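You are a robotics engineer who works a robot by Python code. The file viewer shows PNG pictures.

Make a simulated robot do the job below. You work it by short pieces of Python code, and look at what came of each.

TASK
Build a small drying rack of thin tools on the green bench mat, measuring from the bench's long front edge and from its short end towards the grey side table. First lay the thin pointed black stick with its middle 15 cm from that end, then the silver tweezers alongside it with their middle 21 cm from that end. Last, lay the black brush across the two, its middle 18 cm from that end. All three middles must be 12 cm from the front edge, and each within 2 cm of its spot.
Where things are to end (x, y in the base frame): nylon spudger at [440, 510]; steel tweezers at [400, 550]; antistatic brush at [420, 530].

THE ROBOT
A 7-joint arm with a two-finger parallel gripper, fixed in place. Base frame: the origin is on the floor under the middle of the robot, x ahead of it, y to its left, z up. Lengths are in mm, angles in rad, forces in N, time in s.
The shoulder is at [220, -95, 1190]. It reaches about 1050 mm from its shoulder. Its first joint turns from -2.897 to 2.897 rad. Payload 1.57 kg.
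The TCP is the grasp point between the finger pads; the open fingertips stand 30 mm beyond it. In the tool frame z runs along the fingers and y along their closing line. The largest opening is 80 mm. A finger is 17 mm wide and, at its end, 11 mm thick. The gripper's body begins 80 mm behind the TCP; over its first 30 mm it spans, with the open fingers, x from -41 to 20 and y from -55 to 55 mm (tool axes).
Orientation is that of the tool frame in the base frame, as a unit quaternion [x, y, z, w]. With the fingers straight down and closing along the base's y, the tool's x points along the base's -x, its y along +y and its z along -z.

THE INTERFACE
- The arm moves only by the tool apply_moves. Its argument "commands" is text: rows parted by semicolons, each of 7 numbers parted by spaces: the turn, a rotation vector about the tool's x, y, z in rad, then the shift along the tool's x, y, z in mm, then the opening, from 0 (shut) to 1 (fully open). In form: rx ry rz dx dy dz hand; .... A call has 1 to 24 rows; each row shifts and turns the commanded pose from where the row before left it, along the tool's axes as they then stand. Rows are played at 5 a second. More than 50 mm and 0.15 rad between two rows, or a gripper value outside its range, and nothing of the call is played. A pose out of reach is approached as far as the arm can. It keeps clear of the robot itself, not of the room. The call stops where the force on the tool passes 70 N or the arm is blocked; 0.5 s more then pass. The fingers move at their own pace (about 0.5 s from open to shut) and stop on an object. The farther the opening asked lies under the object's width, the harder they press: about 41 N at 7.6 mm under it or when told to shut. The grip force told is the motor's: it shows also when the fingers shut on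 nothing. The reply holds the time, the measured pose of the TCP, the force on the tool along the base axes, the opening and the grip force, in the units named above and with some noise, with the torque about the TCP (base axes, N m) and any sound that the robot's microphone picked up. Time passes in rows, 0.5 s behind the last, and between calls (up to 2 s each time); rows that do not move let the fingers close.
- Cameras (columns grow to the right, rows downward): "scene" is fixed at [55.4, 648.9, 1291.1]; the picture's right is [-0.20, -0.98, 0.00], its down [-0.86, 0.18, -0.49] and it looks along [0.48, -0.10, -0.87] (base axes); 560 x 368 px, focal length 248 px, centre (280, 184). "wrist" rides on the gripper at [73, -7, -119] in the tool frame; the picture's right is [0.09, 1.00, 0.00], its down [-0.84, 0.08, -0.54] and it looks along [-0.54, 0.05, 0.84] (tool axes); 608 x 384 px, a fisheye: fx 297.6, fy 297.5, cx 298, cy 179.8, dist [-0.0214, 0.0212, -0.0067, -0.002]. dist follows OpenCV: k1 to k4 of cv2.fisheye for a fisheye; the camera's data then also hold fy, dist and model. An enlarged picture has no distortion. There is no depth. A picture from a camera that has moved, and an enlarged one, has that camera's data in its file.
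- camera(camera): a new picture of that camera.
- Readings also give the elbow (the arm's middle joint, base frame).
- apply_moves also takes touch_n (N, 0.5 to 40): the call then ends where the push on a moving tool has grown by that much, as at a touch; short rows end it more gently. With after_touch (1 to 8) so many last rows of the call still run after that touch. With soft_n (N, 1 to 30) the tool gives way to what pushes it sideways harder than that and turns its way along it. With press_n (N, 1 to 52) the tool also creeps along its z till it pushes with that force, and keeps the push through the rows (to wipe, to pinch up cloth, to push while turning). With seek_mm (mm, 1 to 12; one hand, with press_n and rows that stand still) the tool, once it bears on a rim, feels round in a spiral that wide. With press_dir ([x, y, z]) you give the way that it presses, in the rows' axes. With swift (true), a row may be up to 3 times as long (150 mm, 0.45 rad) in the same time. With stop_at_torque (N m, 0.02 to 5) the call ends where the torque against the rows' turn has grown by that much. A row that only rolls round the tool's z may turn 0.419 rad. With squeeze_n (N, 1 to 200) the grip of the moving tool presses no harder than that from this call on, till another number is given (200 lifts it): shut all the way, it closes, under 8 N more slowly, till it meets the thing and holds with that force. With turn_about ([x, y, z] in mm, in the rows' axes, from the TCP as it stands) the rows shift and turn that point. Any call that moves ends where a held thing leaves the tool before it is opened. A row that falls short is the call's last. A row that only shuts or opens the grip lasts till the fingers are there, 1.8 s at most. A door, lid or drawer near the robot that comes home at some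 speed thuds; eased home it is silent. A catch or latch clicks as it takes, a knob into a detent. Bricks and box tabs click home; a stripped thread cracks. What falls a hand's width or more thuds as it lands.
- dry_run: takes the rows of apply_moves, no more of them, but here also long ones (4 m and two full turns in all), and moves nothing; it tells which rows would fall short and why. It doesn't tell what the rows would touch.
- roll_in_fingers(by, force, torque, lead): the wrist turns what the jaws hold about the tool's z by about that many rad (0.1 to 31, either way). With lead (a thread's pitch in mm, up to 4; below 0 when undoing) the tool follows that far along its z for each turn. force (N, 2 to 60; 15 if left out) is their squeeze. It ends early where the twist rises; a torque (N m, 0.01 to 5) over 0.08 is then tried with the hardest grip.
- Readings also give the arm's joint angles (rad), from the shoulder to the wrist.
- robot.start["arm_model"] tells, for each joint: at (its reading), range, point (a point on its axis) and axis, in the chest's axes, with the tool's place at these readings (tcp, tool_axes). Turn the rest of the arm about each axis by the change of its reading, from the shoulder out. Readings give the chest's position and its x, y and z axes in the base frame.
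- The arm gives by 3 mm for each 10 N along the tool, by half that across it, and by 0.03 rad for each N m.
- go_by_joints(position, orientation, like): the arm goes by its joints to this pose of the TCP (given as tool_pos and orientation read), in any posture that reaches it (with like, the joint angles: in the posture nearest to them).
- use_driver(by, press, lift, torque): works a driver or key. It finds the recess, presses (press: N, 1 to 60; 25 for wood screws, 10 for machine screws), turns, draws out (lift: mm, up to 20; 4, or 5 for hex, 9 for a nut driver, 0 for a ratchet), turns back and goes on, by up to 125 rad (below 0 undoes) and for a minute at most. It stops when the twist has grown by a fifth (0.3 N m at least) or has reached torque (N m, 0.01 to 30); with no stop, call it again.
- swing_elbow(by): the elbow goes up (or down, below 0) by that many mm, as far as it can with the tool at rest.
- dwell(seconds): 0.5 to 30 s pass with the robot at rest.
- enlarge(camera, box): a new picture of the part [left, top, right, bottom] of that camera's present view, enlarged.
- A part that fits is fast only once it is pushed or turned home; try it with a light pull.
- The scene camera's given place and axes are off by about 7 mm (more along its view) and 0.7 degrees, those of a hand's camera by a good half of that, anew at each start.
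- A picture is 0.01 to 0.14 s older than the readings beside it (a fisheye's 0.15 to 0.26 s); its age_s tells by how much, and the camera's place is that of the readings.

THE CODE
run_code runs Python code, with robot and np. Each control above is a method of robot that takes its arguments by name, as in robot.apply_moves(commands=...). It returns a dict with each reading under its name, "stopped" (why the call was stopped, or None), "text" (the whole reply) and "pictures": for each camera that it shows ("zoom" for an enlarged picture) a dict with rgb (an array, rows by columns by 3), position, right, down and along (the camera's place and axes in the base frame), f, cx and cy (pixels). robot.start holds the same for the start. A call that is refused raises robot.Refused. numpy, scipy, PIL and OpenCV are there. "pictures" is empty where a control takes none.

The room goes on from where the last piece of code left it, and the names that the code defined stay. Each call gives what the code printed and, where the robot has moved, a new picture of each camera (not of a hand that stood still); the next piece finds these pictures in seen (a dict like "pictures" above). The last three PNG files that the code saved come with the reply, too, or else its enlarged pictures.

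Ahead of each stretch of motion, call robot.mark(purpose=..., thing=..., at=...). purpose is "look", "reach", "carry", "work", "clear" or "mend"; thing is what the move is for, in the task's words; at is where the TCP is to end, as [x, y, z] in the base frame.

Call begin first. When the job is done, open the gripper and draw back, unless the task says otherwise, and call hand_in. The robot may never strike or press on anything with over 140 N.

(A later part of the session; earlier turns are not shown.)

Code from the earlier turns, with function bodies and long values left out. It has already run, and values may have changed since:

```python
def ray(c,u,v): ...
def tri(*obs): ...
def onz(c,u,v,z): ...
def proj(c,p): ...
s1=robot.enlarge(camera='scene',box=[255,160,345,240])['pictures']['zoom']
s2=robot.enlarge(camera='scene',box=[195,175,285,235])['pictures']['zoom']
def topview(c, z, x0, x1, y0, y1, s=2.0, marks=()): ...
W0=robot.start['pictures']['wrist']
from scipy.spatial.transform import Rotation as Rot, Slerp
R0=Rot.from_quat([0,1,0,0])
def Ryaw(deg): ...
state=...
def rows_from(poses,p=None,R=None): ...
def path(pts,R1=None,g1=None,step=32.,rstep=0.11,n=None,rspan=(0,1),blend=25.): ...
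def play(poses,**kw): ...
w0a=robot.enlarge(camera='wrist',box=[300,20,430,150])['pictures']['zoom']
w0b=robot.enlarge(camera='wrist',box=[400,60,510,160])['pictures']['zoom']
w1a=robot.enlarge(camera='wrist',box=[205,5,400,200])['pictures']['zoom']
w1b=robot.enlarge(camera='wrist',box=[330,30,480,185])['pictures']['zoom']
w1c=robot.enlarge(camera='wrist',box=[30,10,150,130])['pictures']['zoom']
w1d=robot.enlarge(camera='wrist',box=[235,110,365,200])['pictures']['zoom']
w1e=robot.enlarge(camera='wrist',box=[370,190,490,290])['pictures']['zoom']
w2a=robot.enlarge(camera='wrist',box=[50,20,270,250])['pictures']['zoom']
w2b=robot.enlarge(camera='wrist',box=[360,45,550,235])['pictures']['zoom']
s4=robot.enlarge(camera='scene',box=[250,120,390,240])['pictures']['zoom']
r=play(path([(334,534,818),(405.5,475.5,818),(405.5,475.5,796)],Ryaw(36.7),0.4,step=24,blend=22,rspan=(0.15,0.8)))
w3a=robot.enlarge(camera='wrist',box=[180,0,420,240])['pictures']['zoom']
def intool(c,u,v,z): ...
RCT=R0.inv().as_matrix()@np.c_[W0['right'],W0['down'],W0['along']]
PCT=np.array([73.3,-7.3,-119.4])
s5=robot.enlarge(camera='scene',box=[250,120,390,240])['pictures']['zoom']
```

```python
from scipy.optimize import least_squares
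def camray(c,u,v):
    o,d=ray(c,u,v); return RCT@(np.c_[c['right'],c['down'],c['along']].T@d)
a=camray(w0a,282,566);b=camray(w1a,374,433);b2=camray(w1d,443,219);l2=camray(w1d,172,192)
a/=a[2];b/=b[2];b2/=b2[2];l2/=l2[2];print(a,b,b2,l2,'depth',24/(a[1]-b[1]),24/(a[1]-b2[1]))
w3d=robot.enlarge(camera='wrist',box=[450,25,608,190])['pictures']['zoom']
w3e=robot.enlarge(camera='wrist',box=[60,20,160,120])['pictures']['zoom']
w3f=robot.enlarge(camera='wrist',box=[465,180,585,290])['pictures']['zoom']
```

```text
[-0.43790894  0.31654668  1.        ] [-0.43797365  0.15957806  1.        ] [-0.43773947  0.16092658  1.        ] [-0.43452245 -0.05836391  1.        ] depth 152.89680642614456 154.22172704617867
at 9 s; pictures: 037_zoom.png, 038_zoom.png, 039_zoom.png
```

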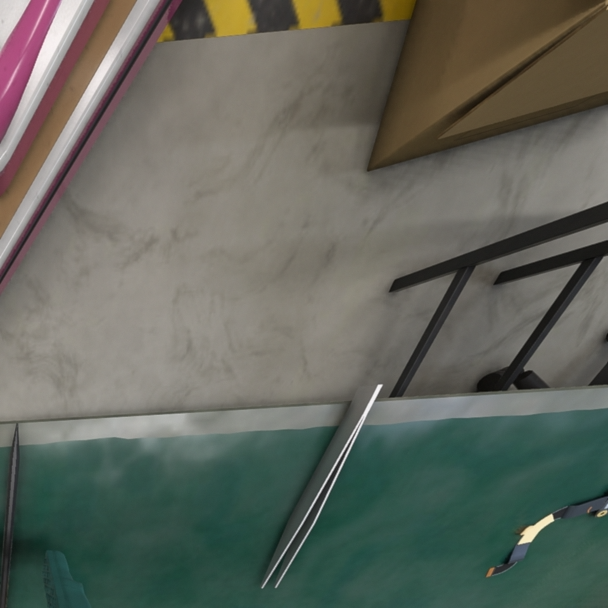

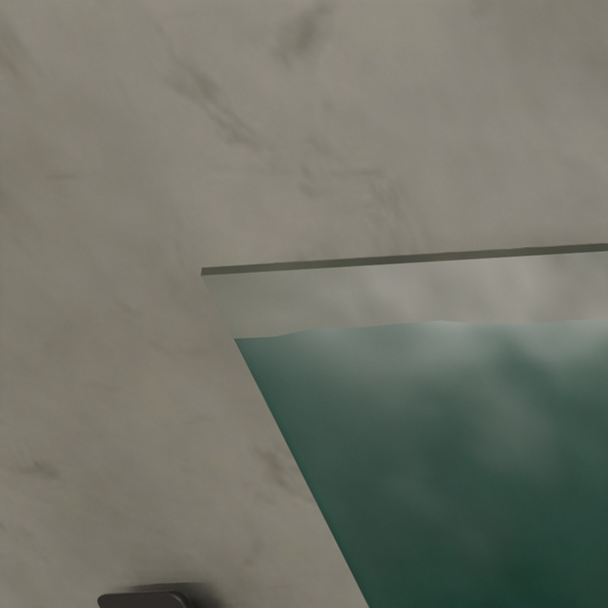

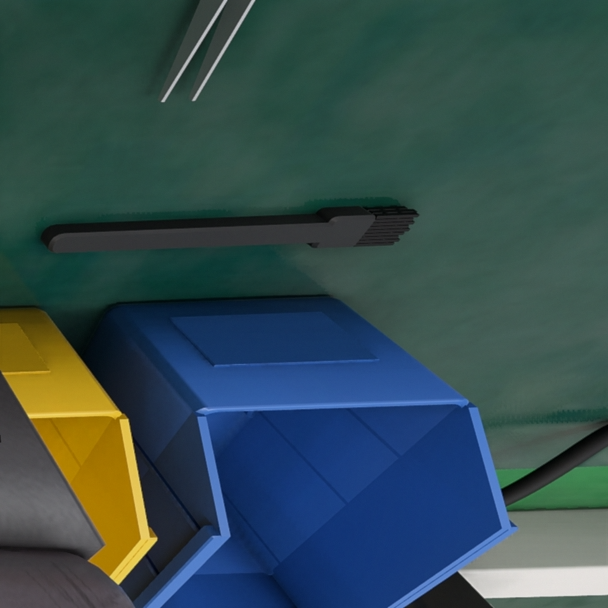

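```python
OBS={
 'tip0':[(w0a,63,289,0),(w1a,322,71,1),(s1,411,191,'s')],
 'end0':[(w1a,267,575,1),(s1,178,62,'s')],
 'heel':[(w0a,303,97,0),(w1b,358,99,1),(w2b,301,137,2),(w3d,379,385,3),(s1,325,322,'s')],
 'tA':[(w0a,466,410,0),(w1b,180,565,1),(w2b,112,518,2),(w3f,163,101,3),(s1,134,197,'s')],
 'tB':[(w0a,492,392,0),(w1b,214,568,1),(w2b,140,520,2),(w3f,194,100,3),(s1,123,211,'s')],
 'tip1':[(w2a,338,132,2),(w3a,301,93,3),(s5,345,163,'s')],
 'end1':[(w2a,372,541,2),(w3a,265,558,3),(s5,210,73,'s')],
 'corner':[(w1c,170,224,1),(w3e,201,275,3),(s4,418,48,'s')],
 'bend':[(w0b,101,467,0),(w3f,48,243,3),(s2,351,67,'s')],
 'bhead1':[(w0b,386,268,0),(w1e,373,216,1),(w3f,375,217,3),(s2,192,298,'s')],
 'bhead2':[(w0b,402,298,0),(w1e,354,256,1),(w3f,355,245,3),(s2,160,277,'s')],
}
FING=[(w0a,282,566,1,40),(w1a,374,433,1,16),(w1a,218,418,-1,16),(w3a,243,362,-1,16),(w3a,365,374,1,16)]
def corr(c,h,s=None,dv=None):
    c=dict(c);Rc=np.c_[c['right'],c['down'],c['along']];pos=np.array(c['position'],float)
    if abs(pos[2]-1291.1)<0.01:
        Rc=Rot.from_rotvec(s[3:]).as_matrix()@Rc;pos=pos+s[:3]
    else:
        Rt=Rc@RCT.T;tcp=pos-Rt@PCT
        if dv is not None: Rt=Rot.from_rotvec(dv[3:]).as_matrix()@Rt;tcp=tcp+dv[:3]
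        pos=tcp+Rt@(PCT+h[:3]);Rc=Rt@Rot.from_rotvec(h[3:]).as_matrix()@RCT
        c['tcp']=tcp;c['Rt']=Rt
    c['position']=pos;c['right'],c['down'],c['along']=Rc.T
    return c
def ba(nv):
    names=list(OBS);P0=np.concatenate([tri(*[o[:3] for o in OBS[n]])[0] for n in names])
    def res(x):
        h=x[:6];s=x[6:12];f=x[12:15];dv=x[15:15+6*nv].reshape(nv,6);P=x[15+6*nv:].reshape(-1,3);e=[]
        for n,p in zip(names,P):
            for c,u,v,k in OBS[n]:
                cc=corr(c,h,s,None if k=='s' else dv[k]);e+=list((proj(cc,p)-[u,v])/1.5)
        for c,u,v,sg_,w in FING:
            cc=corr(c,h);e+=list((proj(cc,cc['tcp']+cc['Rt']@[7.5+f[0],sg_*(w+.4+f[1]),29.3+f[2]])-[u,v])/2)
        e+=list(h[:3]/3.5)+list(h[3:]/0.006)+list(s[:3]/7)+list(s[3:]/0.01)+list(f/[1,.5,.7])+list((dv[:,:3]/0.7).ravel())+list((dv[:,3:]/0.003).ravel())
        return np.array(e)
    o=least_squares(res,np.r_[np.zeros(15+6*nv),P0],x_scale='jac')
    x=o.x;print('cost',o.cost,'h',x[:3].round(1),np.degrees(x[3:6]).round(2),'s',x[6:9].round(1),np.degrees(x[9:12]).round(2),'f',x[12:15].round(2))
    P=dict(zip(names,x[15+6*nv:].reshape(-1,3)))
    for n in names: print(n,P[n].round(1))
    return x[:6],x[6:12],P
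H,S,PP=ba(4)
print(np.linalg.norm(PP['tip0']-PP['end0']),np.linalg.norm(PP['tip1']-PP['end1']),(PP['tip1']+PP['end1'])/2)
def it(c,u,v,z):
    cc=corr(c,H,S);p=onz(cc,u,v,z)
    return p,(cc['Rt'].T@(p-cc['tcp'])).round(1)
for uv in ((301,93),(265,558),(282,360)): print(it(w3a,*uv,752))
```

```text
cost 38.59352023853222 h [-1.1 -2.2 -2.3] [-0.52  0.58 -0.4 ] s [-4.3  4.3 17.1] [ 0.57  0.35 -0.09] f [ 0.43 -0.08  0.27]
tip0 [281.2 487.2 744.4]
end0 [387.5 594.8 745.2]
heel [217.5 552.9 751.9]
tA [306.6 634.6 749.2]
tB [299.5 641.7 749.3]
tip1 [351.4 430.2 747.3]
end1 [470.3 520.5 745.5]
corner [443.1 338.4 768.2]
bend [362.1 668.4 747.5]
bhead1 [274.5 743.5 750.6]
bhead2 [284.3 754.3 751. ]
151.27187669292107 149.24440650510422 [410.84359078 475.35219944 746.39087485]
(array([352.2, 429.6, 752. ]), array([69.9, -7. , 43.6]))
(array([463.9, 514.5, 752. ]), array([-70.4,  -5.4,  42.7]))
(array([404.4, 469.8, 752. ]), array([ 4. , -5.8, 43.2]))
at 9 s; pictures: none, as the robot has not moved
```

```python
q=state['p']+state['R'].apply([-1.5,-6.0,0]);print(q)
robot.mark(purpose='reach',thing='thin pointed black stick',at=[float(q[0]),float(q[1]),780.])
p0=state['p'].copy();Rg=Ryaw(37.1)
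ps=[((*(p0[:2]+(q[:2]-p0[:2])*min(1,k/3)),796-4*k),Rg,0.4) for k in (1,2,3)]+[((q[0],q[1],784-1.5*k),Rg,0.4) for k in range(1,9)]
r=play(ps,touch_n=4)
w4a=robot.enlarge(camera='wrist',box=[180,0,420,240])['pictures']['zoom']
s6=robot.enlarge(camera='scene',box=[275,125,365,185])['pictures']['zoom']
```

```text
[410.28841435 471.58578386 796.        ]
t: 11.4
tool_pos: [409.1, 472.7, 781.2]
orientation: [-0.319, 0.948, -0.002, 0.0]
force: [-0.6, -0.2, 1.6]
torque: [0.01, 0.05, -0.02]
grip_width: 32.0
gripper_force: 0.1
joint angles: [-1.185, 1.119, 0.091, 1.62, -0.332, 0.478, 0.648]
elbow: [368.9, 284.5, 1342.7]
joints allow a turn about the tool's z of: [3.665, -4.189]
chest position: [220.8, 0.3, 1189.8]
chest axes: [[1.0, 0.0, -0.0008], [0.0, 1.0, -0.0009], [0.0008, 0.0009, 1.0]]
stopped in row 7: the force on the tool changed by as much as was asked; the commanded pose now lies on the row's line, as far along as the tool got
cmd [409.1 472.7 781.2] rot err deg [-0.22 -0.07  0.1 ]
at 11 s; pictures: scene, wrist, 041_zoom.png, 042_zoom.png
```

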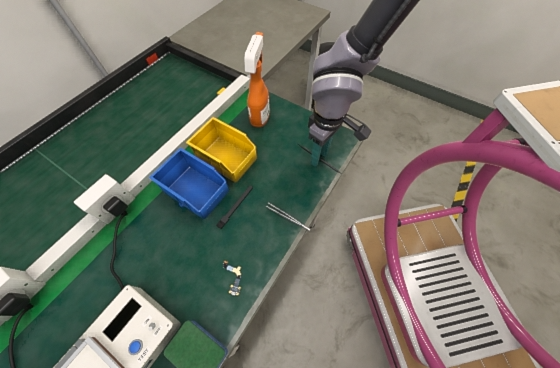

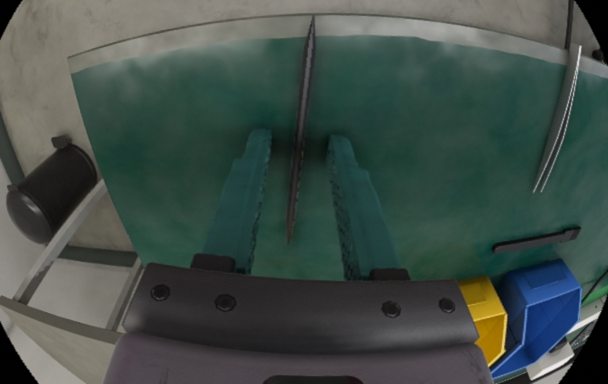

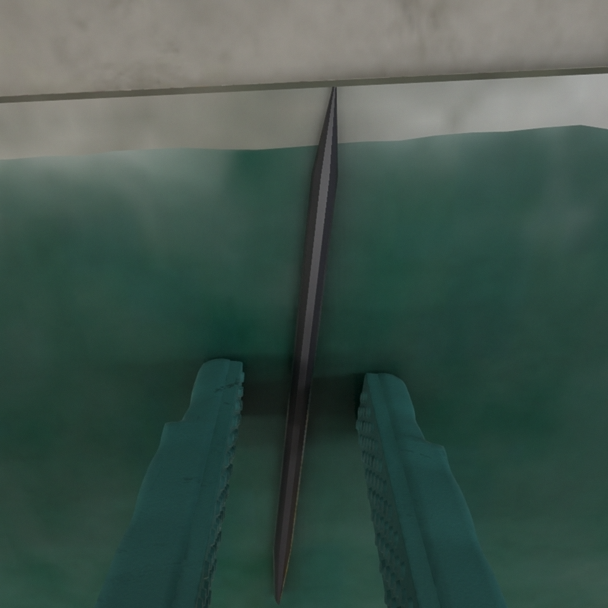

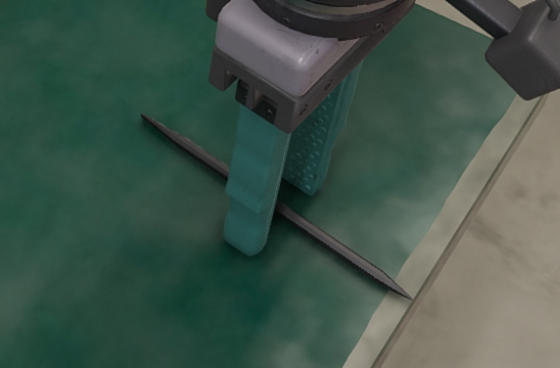

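```python
state['p']=np.array([409.7,472.3,780.5])
q=state['p']+[0,0,0.5]
r=play([(q,Rg,0.0),(q,Rg,0.0)],squeeze_n=15)
w5a=robot.enlarge(camera='wrist',box=[180,0,430,250])['pictures']['zoom']
```

```text
t: 14.4
tool_pos: [408.9, 473.5, 780.4]
orientation: [-0.318, 0.948, -0.001, -0.002]
force: [-0.3, 1.0, -0.3]
torque: [0.01, -0.01, 0.0]
grip_width: 4.7
gripper_force: 17.4
joint angles: [-1.182, 1.119, 0.094, 1.618, -0.33, 0.482, 0.642]
elbow: [371.6, 282.0, 1343.8]
joints allow a turn about the tool's z of: [3.665, -4.189]
chest position: [220.8, 0.3, 1189.8]
chest axes: [[1.0, 0.0, -0.0008], [0.0, 1.0, -0.0009], [0.0008, 0.0009, 1.0]]
cmd [409.7 472.3 781. ] rot err deg [-0.18  0.18 -0.01]
at 14 s; pictures: scene, wrist, 045_zoom.png
```

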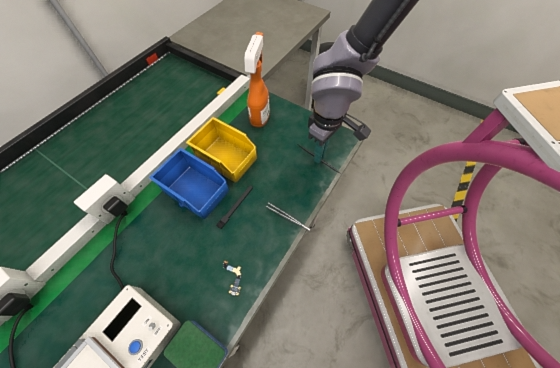

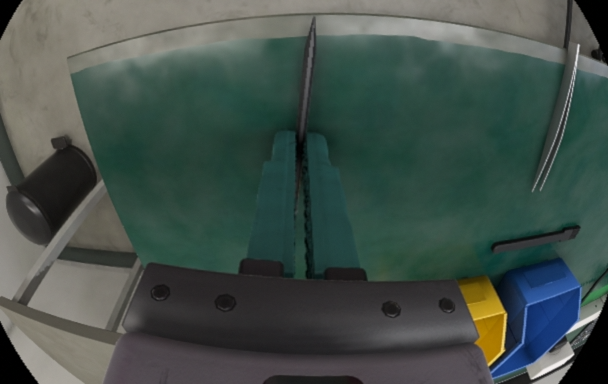

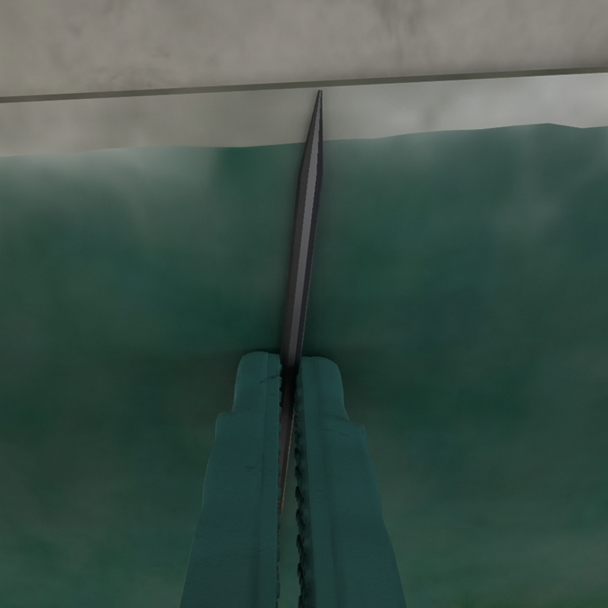

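```python
robot.mark(purpose='carry',thing='thin pointed black stick',at=[438.5,510.5,781])
p=state['p']
r=play(path([(p[0],p[1],808),(438.5,510.5,808),(438.5,510.5,785)],Ryaw(45),0.0,step=16,blend=18,rspan=(0.2,0.8)))
r=play([((438.5,510.5,z),Ryaw(45),0.0) for z in (783.2,781.8,780.8)],touch_n=3)
w6a=robot.enlarge(camera='wrist',box=[180,0,430,250])['pictures']['zoom']
s7=robot.enlarge(camera='scene',box=[260,115,350,175])['pictures']['zoom']
```

```text
t: 16.4
tool_pos: [438.5, 510.8, 784.2]
orientation: [-0.381, 0.925, 0.001, -0.001]
force: [1.0, 0.6, -0.8]
torque: [-0.01, 0.0, 0.06]
grip_width: 4.7
gripper_force: 17.4
joint angles: [-1.134, 1.169, 0.138, 1.454, -0.401, 0.618, 0.459]
elbow: [390.9, 282.5, 1324.9]
joints allow a turn about the tool's z of: [3.665, -3.84]
chest position: [220.9, 0.4, 1189.7]
chest axes: [[1.0, 0.0, -0.0008], [0.0, 1.0, -0.0009], [0.0008, 0.0009, 1.0]]
cmd [438.5 510.5 785. ] rot err deg [ 0.06  0.15 -0.23]
t: 17.2
tool_pos: [438.2, 510.5, 781.1]
orientation: [-0.381, 0.925, 0.001, -0.001]
force: [-0.3, -0.9, -0.1]
torque: [0.0, 0.01, 0.02]
grip_width: 4.7
gripper_force: 17.8
joint angles: [-1.134, 1.178, 0.136, 1.45, -0.401, 0.614, 0.459]
elbow: [392.3, 286.5, 1318.0]
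joints allow a turn about the tool's z of: [3.665, -3.84]
chest position: [220.9, 0.4, 1189.7]
chest axes: [[1.0, 0.0, -0.0008], [0.0, 1.0, -0.0009], [0.0008, 0.0009, 1.0]]
cmd [438.5 510.5 780.8] rot err deg [ 0.06  0.15 -0.23]
at 17 s; pictures: scene, wrist, 049_zoom.png, 050_zoom.png
```

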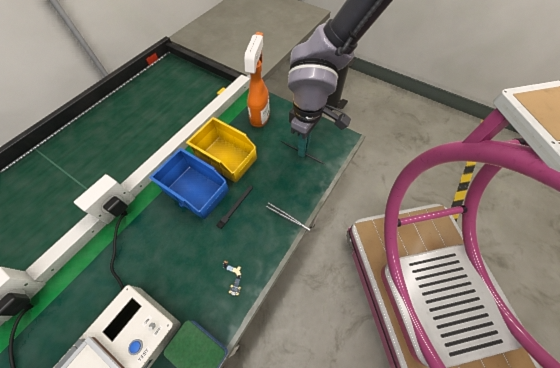

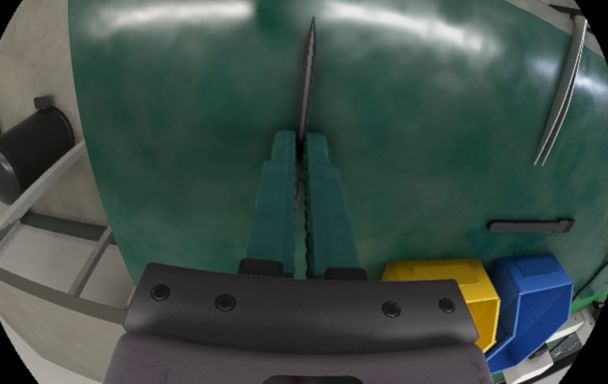

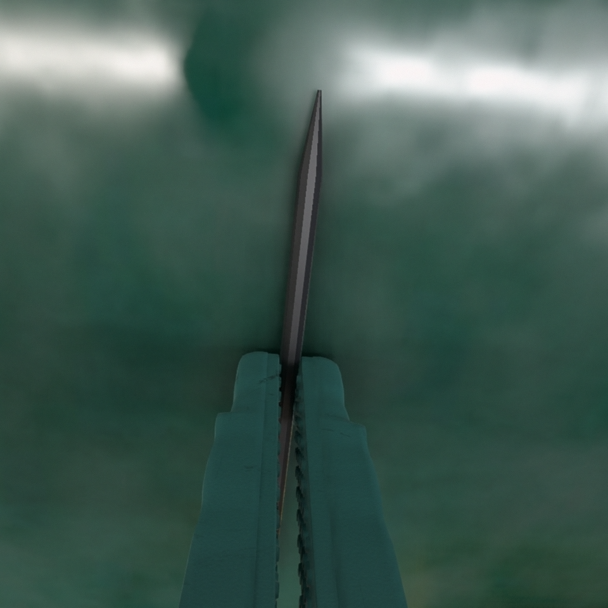

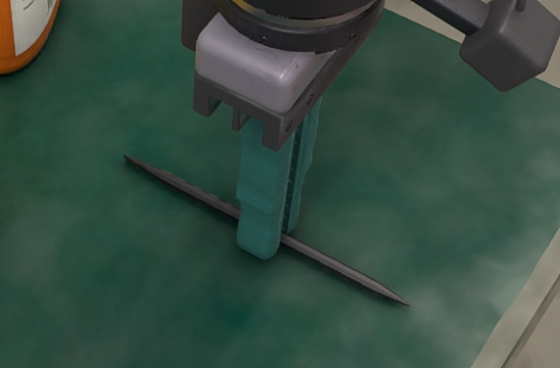

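```python
robot.mark(purpose='clear',thing='thin pointed black stick',at=[438.5,510.5,820])
p=state['p'].copy()
r=play([(p,Ryaw(45),0.2),(p,Ryaw(45),0.4)])
if r['grip_width']>20:
    robot.mark(purpose='reach',thing='silver tweezers',at=[260.3,595.3,781.5])
    r=play(path([(p[0],p[1],828),(260.3,595.3,828),(260.3,595.3,803)],Ryaw(45),0.4,step=30,blend=25))
    w7a=robot.enlarge(camera='wrist',box=[180,0,420,240])['pictures']['zoom']
    s8=robot.enlarge(camera='scene',box=[260,115,350,175])['pictures']['zoom']
```

```text
t: 18.6
tool_pos: [437.9, 510.3, 780.6]
orientation: [-0.381, 0.924, -0.001, 0.0]
force: [0.3, -0.5, 0.4]
mean force: [-0.16, -0.18, 0.21]
torque: [0.04, 0.01, 0.02]
grip_width: 31.4
gripper_force: 0.0
joint angles: [-1.143, 1.178, 0.129, 1.45, -0.403, 0.614, 0.466]
elbow: [386.7, 287.3, 1320.0]
joints allow a turn about the tool's z of: [3.665, -3.84]
chest position: [220.9, 0.4, 1189.7]
chest axes: [[1.0, 0.0, -0.0008], [0.0, 1.0, -0.0009], [0.0008, 0.0009, 1.0]]
cmd [438.5 510.5 780.8] rot err deg [-0.11 -0.04 -0.18]
t: 21.4
tool_pos: [258.5, 596.2, 803.2]
orientation: [-0.381, 0.924, -0.001, 0.0]
force: [0.5, -0.6, 0.8]
torque: [-0.02, 0.03, -0.02]
grip_width: 31.4
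gripper_force: 0.0
joint angles: [-1.45, 1.213, 0.113, 1.262, -0.382, 0.787, 0.642]
elbow: [266.3, 326.4, 1304.7]
joints allow a turn about the tool's z of: [3.316, -4.014]
chest position: [220.7, 0.6, 1189.8]
chest axes: [[1.0, 0.0, -0.0007], [0.0, 1.0, -0.0011], [0.0007, 0.0011, 1.0]]
cmd [260.3 595.3 803. ] rot err deg [-0.11 -0.04 -0.18]
at 21 s; pictures: scene, wrist, 054_zoom.png, 055_zoom.png
```

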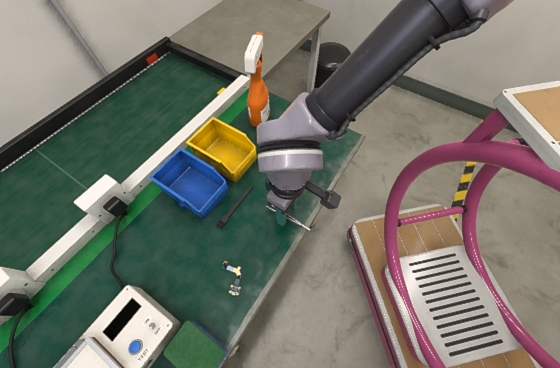

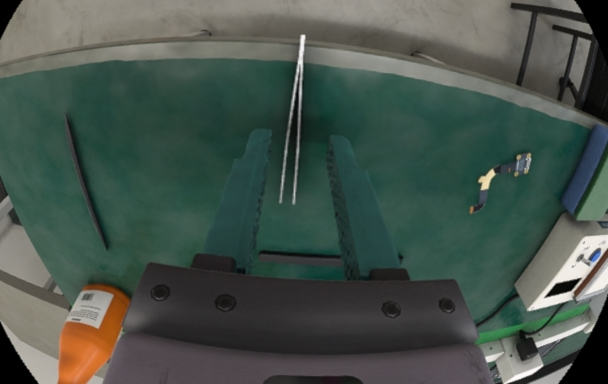

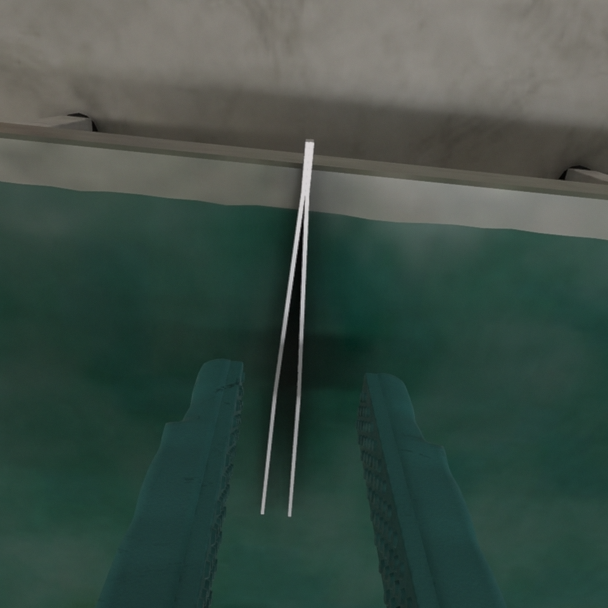

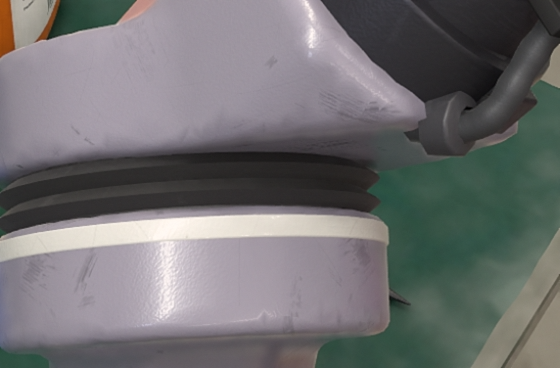

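```python
OBS['heel'].append((w7a,309.5,142,4));OBS['tA'].append((w7a,262.5,514,4));OBS['tB'].append((w7a,289.5,516,4))
cn=OBS.pop('corner')
H,S,PP=ba(5)
print(it(w7a,309.5,142,PP['heel'][2]),it(w7a,276,515,PP['tA'][2]))
print(it(w7a,309.5,142,758),it(w7a,276,515,755))
print('stick',it(seen['wrist'],66,113,748),it(seen['wrist'],106,249,748))
```

```text
cost 48.42035028356667 h [-0.2 -1.  -2.8] [-0.11  0.43 -0.31] s [-4.6  6.  15.5] [ 0.27  0.24 -0.21] f [ 0.71 -0.01  0.27]
tip0 [281.3 485.9 745.4]
end0 [387.4 593.  746.3]
heel [218.2 551.7 752.2]
tA [306.7 633.  749.2]
tB [299.6 639.9 749.3]
tip1 [351.1 429.8 749.1]
end1 [468.8 519.1 748. ]
bend [362.1 666.4 748. ]
bhead1 [275.  741.6 750. ]
bhead2 [284.8 752.4 750.4]
(array([219.4, 551.2, 752.2]), array([60.3, -3.8, 47.4])) (array([302. , 634.5, 749.2]), array([-57. ,  -3. ,  50.3]))
(array([219.2, 550.8, 758. ]), array([60.7, -4. , 41.6])) (array([299.1, 631.3, 755. ]), array([-52.7,  -3.2,  44.5]))
stick (array([381.8, 464.3, 748. ]), array([   6.4, -180. ,   52. ])) (array([486.1, 564.2, 748. ]), array([-138.1, -182.6,   51.9]))
at 21 s; pictures: none, as the robot has not moved
```

```python
Rg=Ryaw(45.2)
p0=state['p'].copy();q=p0+state['R'].apply([1.5,-3.3,0])
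robot.mark(purpose='reach',thing='silver tweezers',at=[float(q[0]),float(q[1]),781.5])
zs=[799,794.5,790,786.5,784,782.5,781.5]
r=play([((*(p0[:2]+(q[:2]-p0[:2])*min(1,(k+1)/3)),z),Rg,0.4) for k,z in enumerate(zs)],touch_n=4)
w8a=robot.enlarge(camera='wrist',box=[180,0,420,240])['pictures']['zoom']
```

```text
t: 23.2
tool_pos: [260.7, 591.8, 780.2]
orientation: [-0.385, 0.923, -0.001, 0.001]
force: [-0.7, 0.0, 0.3]
torque: [-0.03, -0.01, 0.01]
grip_width: 31.4
gripper_force: 0.0
joint angles: [-1.449, 1.248, 0.113, 1.253, -0.379, 0.757, 0.644]
elbow: [267.6, 326.8, 1286.7]
joints allow a turn about the tool's z of: [3.316, -4.014]
chest position: [220.7, 0.6, 1189.8]
chest axes: [[1.0, 0.0, -0.0007], [0.0, 1.0, -0.0011], [0.0007, 0.0011, 1.0]]
cmd [261.6 591.9 781.5] rot err deg [-0.06 -0.15  0.08]
at 23 s; pictures: scene, wrist, 058_zoom.png
```

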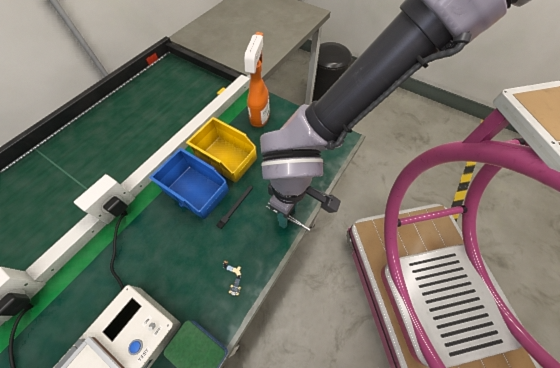

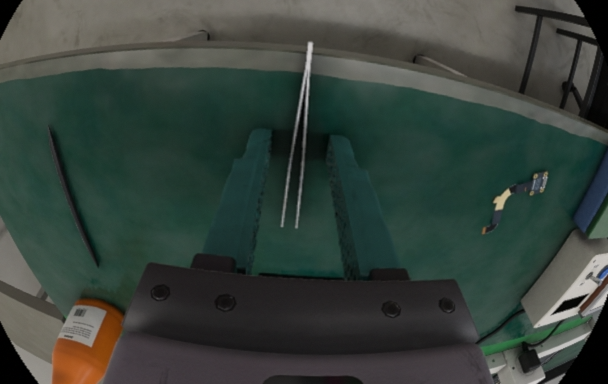

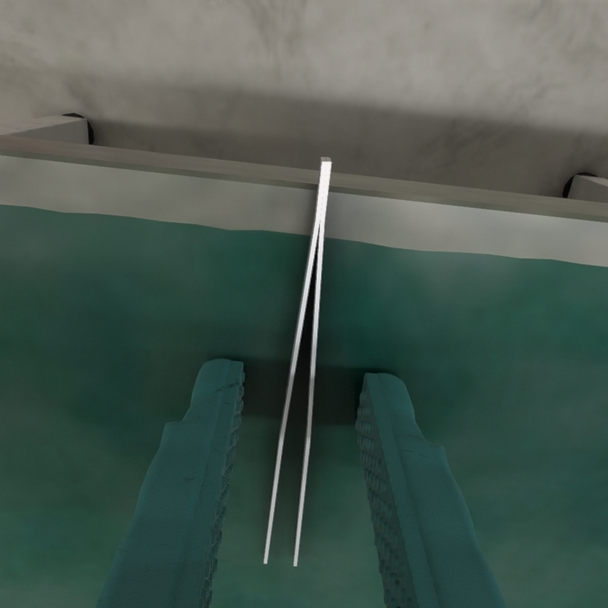

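```python
q=state['p'].copy()
r=play([(q,Rg,0.0),(q,Rg,0.0)],squeeze_n=12)
w9a=robot.enlarge(camera='wrist',box=[180,0,420,240])['pictures']['zoom']
s9=robot.enlarge(camera='scene',box=[245,185,335,245])['pictures']['zoom']
```

```text
t: 26.1
tool_pos: [260.3, 591.5, 780.6]
orientation: [-0.385, 0.923, -0.003, -0.002]
force: [-0.6, 0.1, -0.6]
mean force: [-0.06, -0.06, -0.07]
torque: [0.0, -0.03, -0.06]
grip_width: 2.5
gripper_force: 13.5
joint angles: [-1.447, 1.248, 0.117, 1.253, -0.379, 0.761, 0.639]
elbow: [268.0, 329.8, 1290.9]
joints allow a turn about the tool's z of: [3.316, -4.014]
chest position: [220.7, 0.6, 1189.8]
chest axes: [[1.0, 0.0, -0.0007], [0.0, 1.0, -0.0011], [0.0007, 0.0011, 1.0]]
cmd [261.6 591.9 781.5] rot err deg [-0.41  0.08  0.08]
at 26 s; pictures: scene, wrist, 061_zoom.png, 062_zoom.png
```

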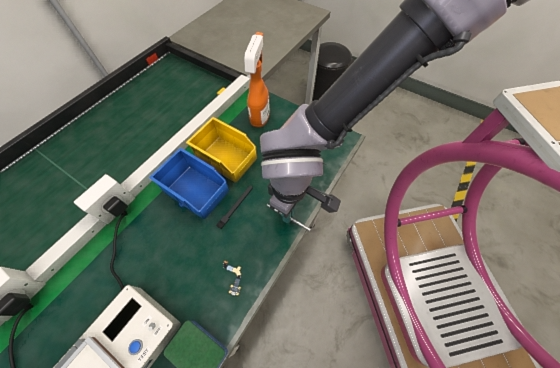

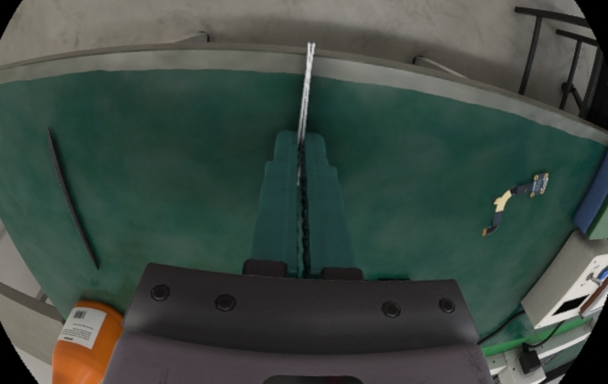

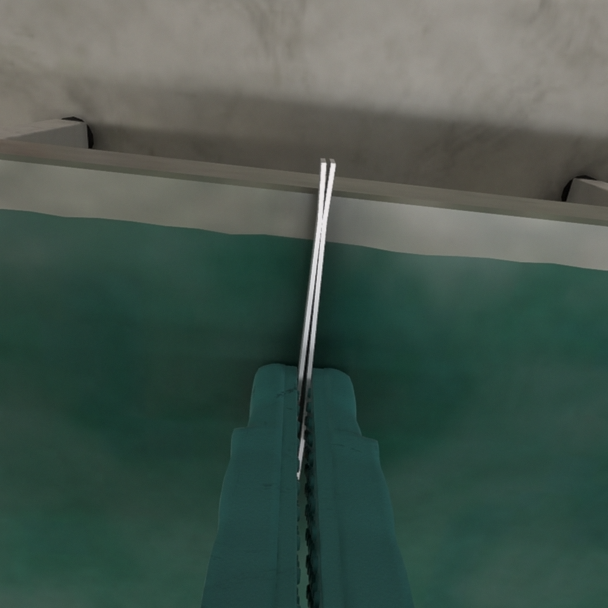

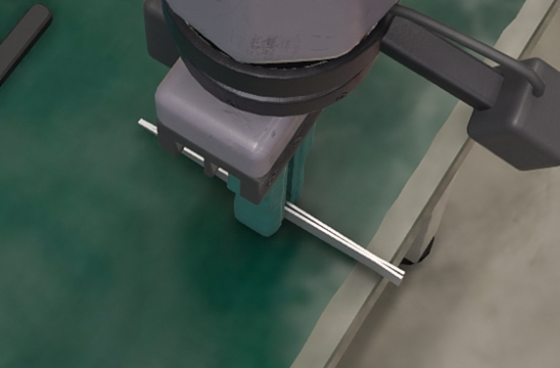

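```python
tx,ty=398.3,552.5
robot.mark(purpose='carry',thing='silver tweezers',at=[tx,ty,781])
p=state['p']
r=play(path([(p[0],p[1],815),(tx,ty,815),(tx,ty,786)],Ryaw(45),0.0,step=22,blend=22))
if not r['stopped']:
    r=play([((tx,ty,z),Ryaw(45),0.0) for z in (784,782.4,781.2)],touch_n=3)
w10a=robot.enlarge(camera='wrist',box=[150,0,420,260])['pictures']['zoom']
s10=robot.enlarge(camera='scene',box=[245,125,335,185])['pictures']['zoom']
```

```text
t: 28.9
tool_pos: [398.7, 553.0, 785.2]
orientation: [-0.381, 0.925, 0.0, -0.002]
force: [-1.2, -0.7, 0.0]
torque: [0.0, -0.01, 0.02]
grip_width: 2.5
gripper_force: 13.8
joint angles: [-1.227, 1.21, 0.124, 1.34, -0.382, 0.7, 0.475]
elbow: [354.7, 301.9, 1305.1]
joints allow a turn about the tool's z of: [3.665, -3.84]
chest position: [220.8, 0.5, 1189.8]
chest axes: [[1.0, -0.0001, -0.0008], [0.0001, 1.0, -0.001], [0.0008, 0.001, 1.0]]
cmd [398.3 552.5 786. ] rot err deg [-0.09  0.21 -0.23]
t: 29.7
tool_pos: [399.3, 554.0, 780.9]
orientation: [-0.381, 0.925, 0.0, -0.002]
force: [-1.0, 0.9, -0.3]
torque: [0.01, 0.02, -0.01]
grip_width: 2.5
gripper_force: 13.5
joint angles: [-1.229, 1.22, 0.122, 1.332, -0.382, 0.7, 0.475]
elbow: [352.6, 305.4, 1302.1]
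joints allow a turn about the tool's z of: [3.665, -3.84]
chest position: [220.9, 0.6, 1189.7]
chest axes: [[1.0, 0.0, -0.0008], [0.0, 1.0, -0.0011], [0.0008, 0.0011, 1.0]]
cmd [398.3 552.5 781.2] rot err deg [-0.09  0.21 -0.23]
at 30 s; pictures: scene, wrist, 066_zoom.png, 067_zoom.png
```

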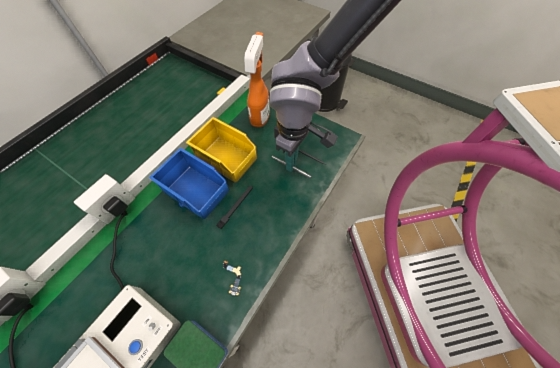

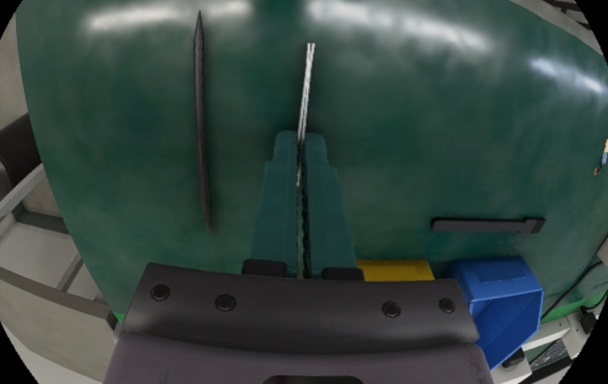

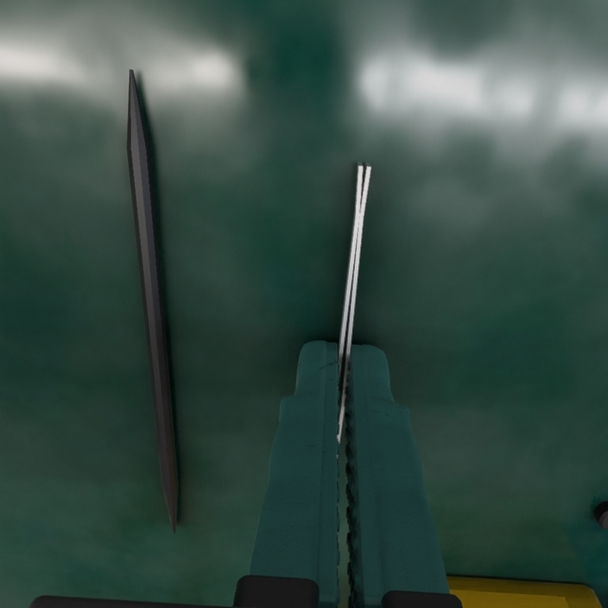

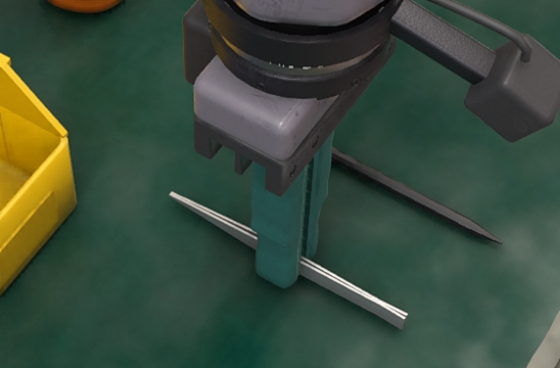

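```python
C=lambda c:corr(c,H,S)
def uv(p): return np.array([(p[1]-p[0])/2**.5,(p[0]+p[1])/2**.5,p[2]]).round(1)
w10b=robot.enlarge(camera='wrist',box=[410,200,570,350])['pictures']['zoom']
s11=robot.enlarge(camera='scene',box=[135,110,275,240])['pictures']['zoom']
for n,p in (('bin TL',tri((C(w3f),200,412),(C(w0b),299,535))),('bin TR',tri((C(w3f),470,403),(C(w0b),568,383)))): print(n,p,uv(p[0]))
for n in ('bend','bhead1','bhead2'): print(n,PP[n].round(1),uv(PP[n]))
a=onz(C(w3f),48,243,751);b=onz(C(w3f),408,228,750);print(a,b,(a+b)/2,uv((a+b)/2),np.linalg.norm(a-b),np.degrees(np.arctan2(*(b-a)[[1,0]])))
a=onz(C(w0b),99,468,752);b=onz(C(w0b),438,256,751);print(a,b,(a+b)/2,uv((a+b)/2),np.linalg.norm(a-b),np.degrees(np.arctan2(*(b-a)[[1,0]])))
print('stick',it(w10a,131,70,749),it(w10a,174,530,749))
```

```text
bin TL (array([365.8, 730.1, 786.3]), [2.3, 2.3]) [257.6 774.9 786.3]
bin TR (array([299.1, 796.1, 786.9]), [2.5, 2.5]) [351.4 774.4 786.9]
bend [362.1 666.4 748. ] [215.2 727.3 748. ]
bhead1 [275.  741.6 750. ] [330.  718.9 750. ]
bhead2 [284.8 752.4 750.4] [330.7 733.4 750.4]
[362.3 656.2 751. ] [271.4 748.2 750. ] [316.85 702.2  750.5 ] [272.5 720.6 750.5] 129.33603519514585 134.65541499404802
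[362.5 664.8 752. ] [270.6 758.8 751. ] [316.55 711.8  751.5 ] [279.5 727.2 751.5] 131.46334089775746 134.35279171938177
stick (array([386.1, 461.6, 749. ]), array([ 72.8, -57.7,  30.6])) (array([491.3, 566.4, 749. ]), array([-75.7, -57.6,  30.6]))
at 30 s; pictures: 069_zoom.png, 070_zoom.png
```

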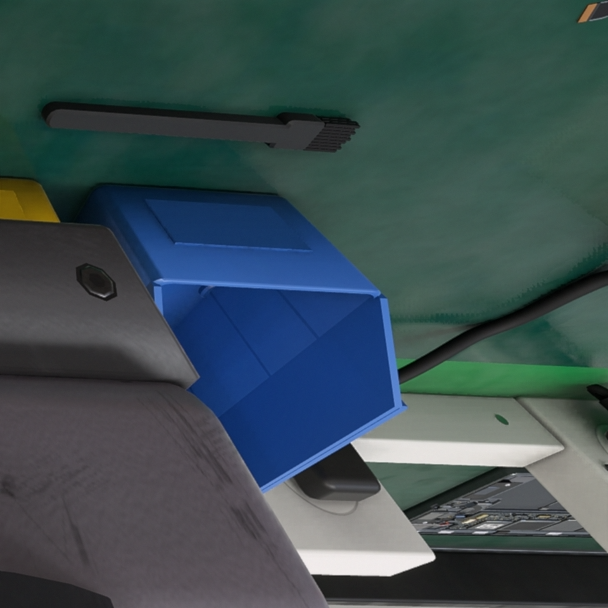

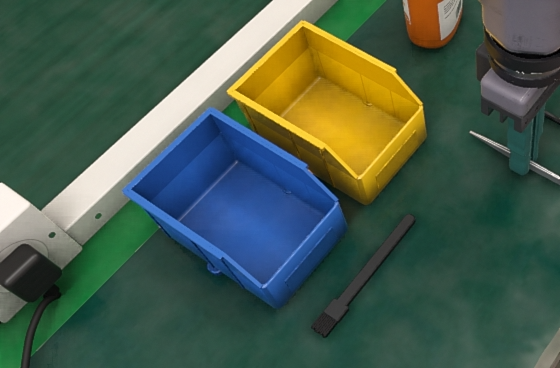

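```python
robot.mark(purpose='clear',thing='silver tweezers',at=[tx,ty,830])
p=state['p'].copy()
r=play([(p,Ryaw(45),0.16),(p,Ryaw(45),0.38)])
if r['grip_width']>20:
    robot.mark(purpose='reach',thing='black brush',at=[316.5,708,781])
    ps=path([(p[0],p[1],842),(316.5,708,842),(316.5,708,806)],Ryaw(-45.4),0.38,blend=28,rspan=(0.09,0.95),n=20)
    r=play(ps)
    w11a=robot.enlarge(camera='wrist',box=[180,0,440,250])['pictures']['zoom']
    s12=robot.enlarge(camera='scene',box=[255,120,345,185])['pictures']['zoom']
```

```text
t: 31.3
tool_pos: [399.6, 553.6, 781.2]
orientation: [-0.381, 0.925, 0.0, -0.002]
force: [0.4, 0.2, -0.3]
mean force: [-0.13, -0.17, -0.15]
torque: [0.02, -0.05, 0.02]
grip_width: 30.8
gripper_force: 0.0
joint angles: [-1.227, 1.218, 0.124, 1.332, -0.382, 0.702, 0.473]
elbow: [352.6, 305.4, 1302.1]
joints allow a turn about the tool's z of: [3.665, -3.84]
chest position: [220.8, 0.5, 1189.8]
chest axes: [[1.0, 0.0, -0.0008], [0.0, 1.0, -0.001], [0.0008, 0.001, 1.0]]
cmd [398.3 552.5 781.2] rot err deg [-0.09  0.21 -0.23]
t: 35.7
tool_pos: [316.6, 709.0, 805.4]
orientation: [0.385, 0.923, -0.002, 0.0]
force: [-0.6, -0.3, -0.7]
torque: [0.01, -0.04, -0.01]
grip_width: 30.8
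gripper_force: 0.1
joint angles: [-1.482, 1.644, -0.237, 0.262, -0.175, 1.478, 1.778]
elbow: [269.6, 333.5, 1120.9]
joints allow a turn about the tool's z of: [1.222, -4.887]
chest position: [221.0, 1.1, 1189.3]
chest axes: [[1.0, 0.0001, -0.0007], [-0.0001, 1.0, -0.0013], [0.0007, 0.0013, 1.0]]
cmd [316.5 708.  806. ] rot err deg [-0.21  0.09  0.12]
at 36 s; pictures: scene, wrist, 073_zoom.png, 074_zoom.png
```

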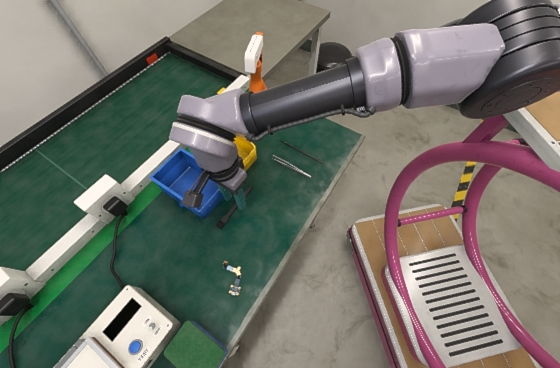

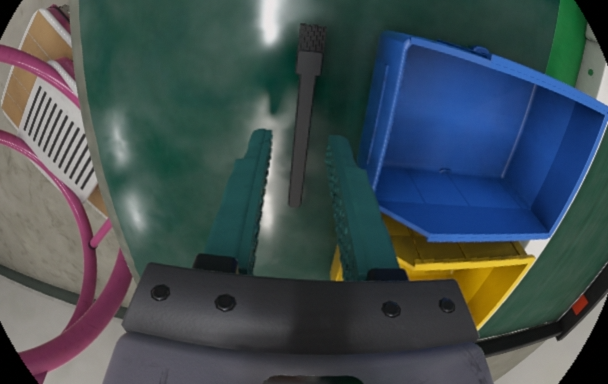

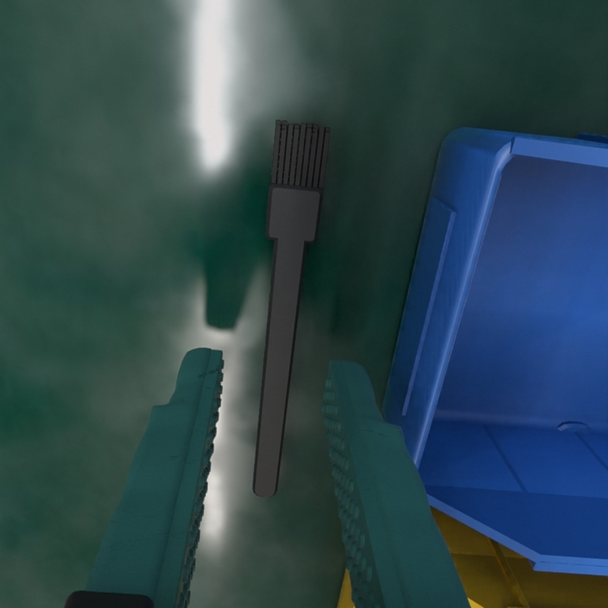

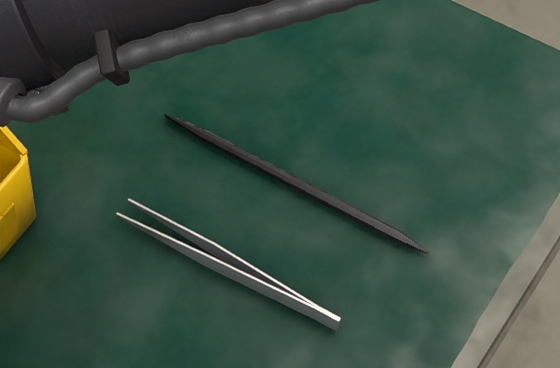

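```python
OBS['bend'].append((w11a,264,496,5));OBS['bhead1'].append((w11a,271,187,5));OBS['bhead2'].append((w11a,321,191,5))
H,S,PP=ba(6)
for z in (750,755):
    print(z,it(w11a,264,496,z),it(w11a,303,123,z-1),it(w11a,291,240,z),it(w11a,270,300,z)[1],it(w11a,300,302,z)[1])
print('stick',onz(C(s12),428,253,748),onz(C(s12),165,116,748),'tw',onz(C(s12),339,320,752),onz(C(s12),122,206,749))
p0=state['p'].copy()
for dx in (0,4):
  for zz in (781,778,775):
    q=p0+state['R'].apply([dx,1.5,0]);print(dx,zz,robot.dry_run(commands=rows_from([((q[0],q[1],zz),state['R'],.38)]))['text'])
```

```text
cost 49.49972686888796 h [ 0.4 -0.8 -3.5] [-0.06  0.4  -0.19] s [-4.3  5.9 15.4] [ 0.28  0.21 -0.35] f [0.83 0.06 0.3 ]
tip0 [281.1 485.5 746.2]
end0 [387.4 592.3 747.2]
heel [218.2 551.4 752.9]
tA [306.8 632.4 750.1]
tB [299.8 639.4 750.1]
tip1 [350.7 429.5 750.1]
end1 [468.4 518.3 749.1]
bend [362.1 665.6 748.9]
bhead1 [275.5 741.1 750.8]
bhead2 [285.3 751.7 751.3]
750 (array([361.6, 666.1, 750. ]), array([-63.1,   2.4,  54.3])) (array([269.3, 758.1, 749. ]), array([67.2,  1.6, 55.3])) (array([291.4, 736.2, 750. ]), array([36.1,  1.9, 54.3])) [16.9 -2.8 54.3] [17.1  7.  54.3]
755 (array([358.7, 668.6, 755. ]), array([-59.3,   2.1,  49.3])) (array([269. , 758.1, 754. ]), array([67.4,  1.3, 50.3])) (array([290.5, 736.7, 755. ]), array([37.1,  1.6, 49.3])) [18.5 -3.  49.3] [18.7  6.6 49.3]
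stick [385.7 460.  748. ] [492.2 564.9 748. ] tw [356.7 512.  752. ] [442.  596.7 749. ]
0 781 would fall short: row 1 (row 1: the arm is stretched; short by 17.0 mm and 0.0 rad; no clear posture reaches the last pose from here; it does with the tool turned by [0.524, 0.0, 0.0] rad about the base axes)
0 778 would fall short: row 1 (row 1: the arm is stretched; short by 19.0 mm and 0.0 rad; no clear posture reaches the last pose from here; it does with the tool turned by [0.524, 0.0, 0.0] rad about the base axes)
0 775 would fall short: row 1 (row 1: the arm is stretched; short by 21.0 mm and 0.0 rad; no clear posture reaches the last pose from here; it does with the tool turned by [0.524, 0.0, 0.0] rad about the base axes)
4 781 would fall short: row 1 (row 1: the arm is stretched; short by 20.0 mm and 0.0 rad; no clear posture reaches the last pose from here; it does with the tool turned by [0.524, 0.0, 0.0] rad about the base axes)
4 778 would fall short: row 1 (row 1: the arm is stretched; short by 22.0 mm and 0.0 rad; no clear posture reaches the last pose from here; it does with the tool turned by [0.524, 0.0, 0.0] rad about the base axes)
4 775 would fall short: row 1 (row 1: the arm is stretched; short by 21.0 mm and 0.0 rad; no clear posture reaches the last pose from here; it does with the tool turned by [0.524, 0.0, 0.0] rad about the base axes)
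at 36 s; pictures: scene, wrist
```

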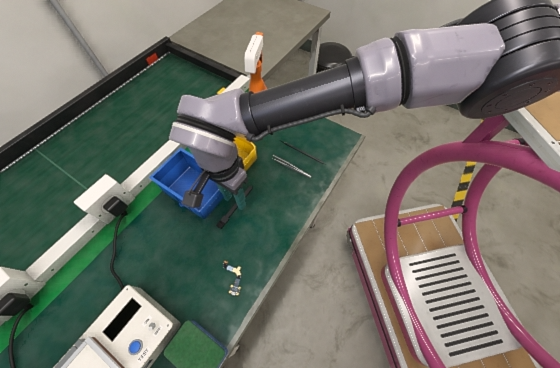

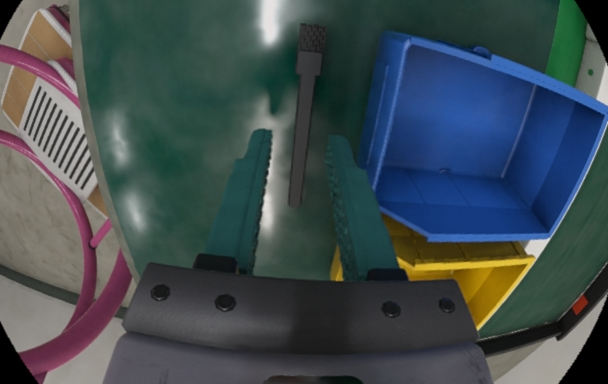

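```python
Rv=Ryaw(-45.7)
tipxy=(p0+state['R'].apply([2.5,1.9,0]))[:2];print(tipxy)
def leanpose(xy,ztip,deg,Rv=Rv):
    R=Rv*Rot.from_rotvec([0,np.radians(deg),0]);return np.r_[xy,ztip]-R.apply([0,0,30]),R
am=robot.start['arm_model']
def fk(q):
    R=np.eye(3);t=np.zeros(3)
    for a,pt,ax,qq in zip(am['at'],am['point'],am['axis'],q):
        Rj=Rot.from_rotvec(np.array(ax)*(qq-a)).as_matrix();pt=np.array(pt)
        t=t+R@(pt-Rj@pt);R=R@Rj
    return R@am['tcp']+t+[220.9,0.8,1189.5],Rot.from_matrix(R@np.array(am['tool_axes']).T)
qn=np.array(r['joint angles']);print(fk(qn)[0])
for deg in (0,3,5,7,9,12):
    P_,R_=leanpose(tipxy,748,deg)
    o=least_squares(lambda q:np.r_[fk(q)[0]-P_,300*(fk(q)[1]*R_.inv()).as_rotvec(),0.3*(q-qn)],qn)
    print(deg,P_.round(1),o.x.round(2),round(o.cost,2),robot.dry_run(commands=rows_from([(P_,R_,.38)]))['text'])
```

```text
[316.09746685 711.11415592]
[314.97851702 707.41380885 807.96071273]
0 [316.1 711.1 778. ] [-1.48  1.71 -0.26  0.2  -0.15  1.46  1.8 ] 27.92 would fall short: row 1 (row 1: the arm is stretched; short by 24.0 mm and 0.0 rad; no clear posture reaches the last pose from here; it does with the tool turned by [0.524, 0.0, 0.0] rad about the base axes)
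3 [317.2 710.  778. ] [-1.46  1.71 -0.22  0.2  -0.13  1.43  1.79] 0.49 every row is in reach
5 [317.9 709.2 777.9] [-1.46  1.62 -0.17  0.39 -0.09  1.28  1.8 ] 0.0 every row is in reach
7 [318.7 708.5 777.8] [-1.45  1.58 -0.14  0.49 -0.05  1.19  1.79] 0.01 every row is in reach
9 [319.4 707.8 777.6] [-1.44  1.54 -0.11  0.57 -0.02  1.12  1.78] 0.01 every row is in reach
12 [320.5 706.7 777.3] [-1.42  1.51 -0.06  0.65  0.03  1.03  1.76] 0.02 every row is in reach
at 36 s; pictures: scene, wrist
```

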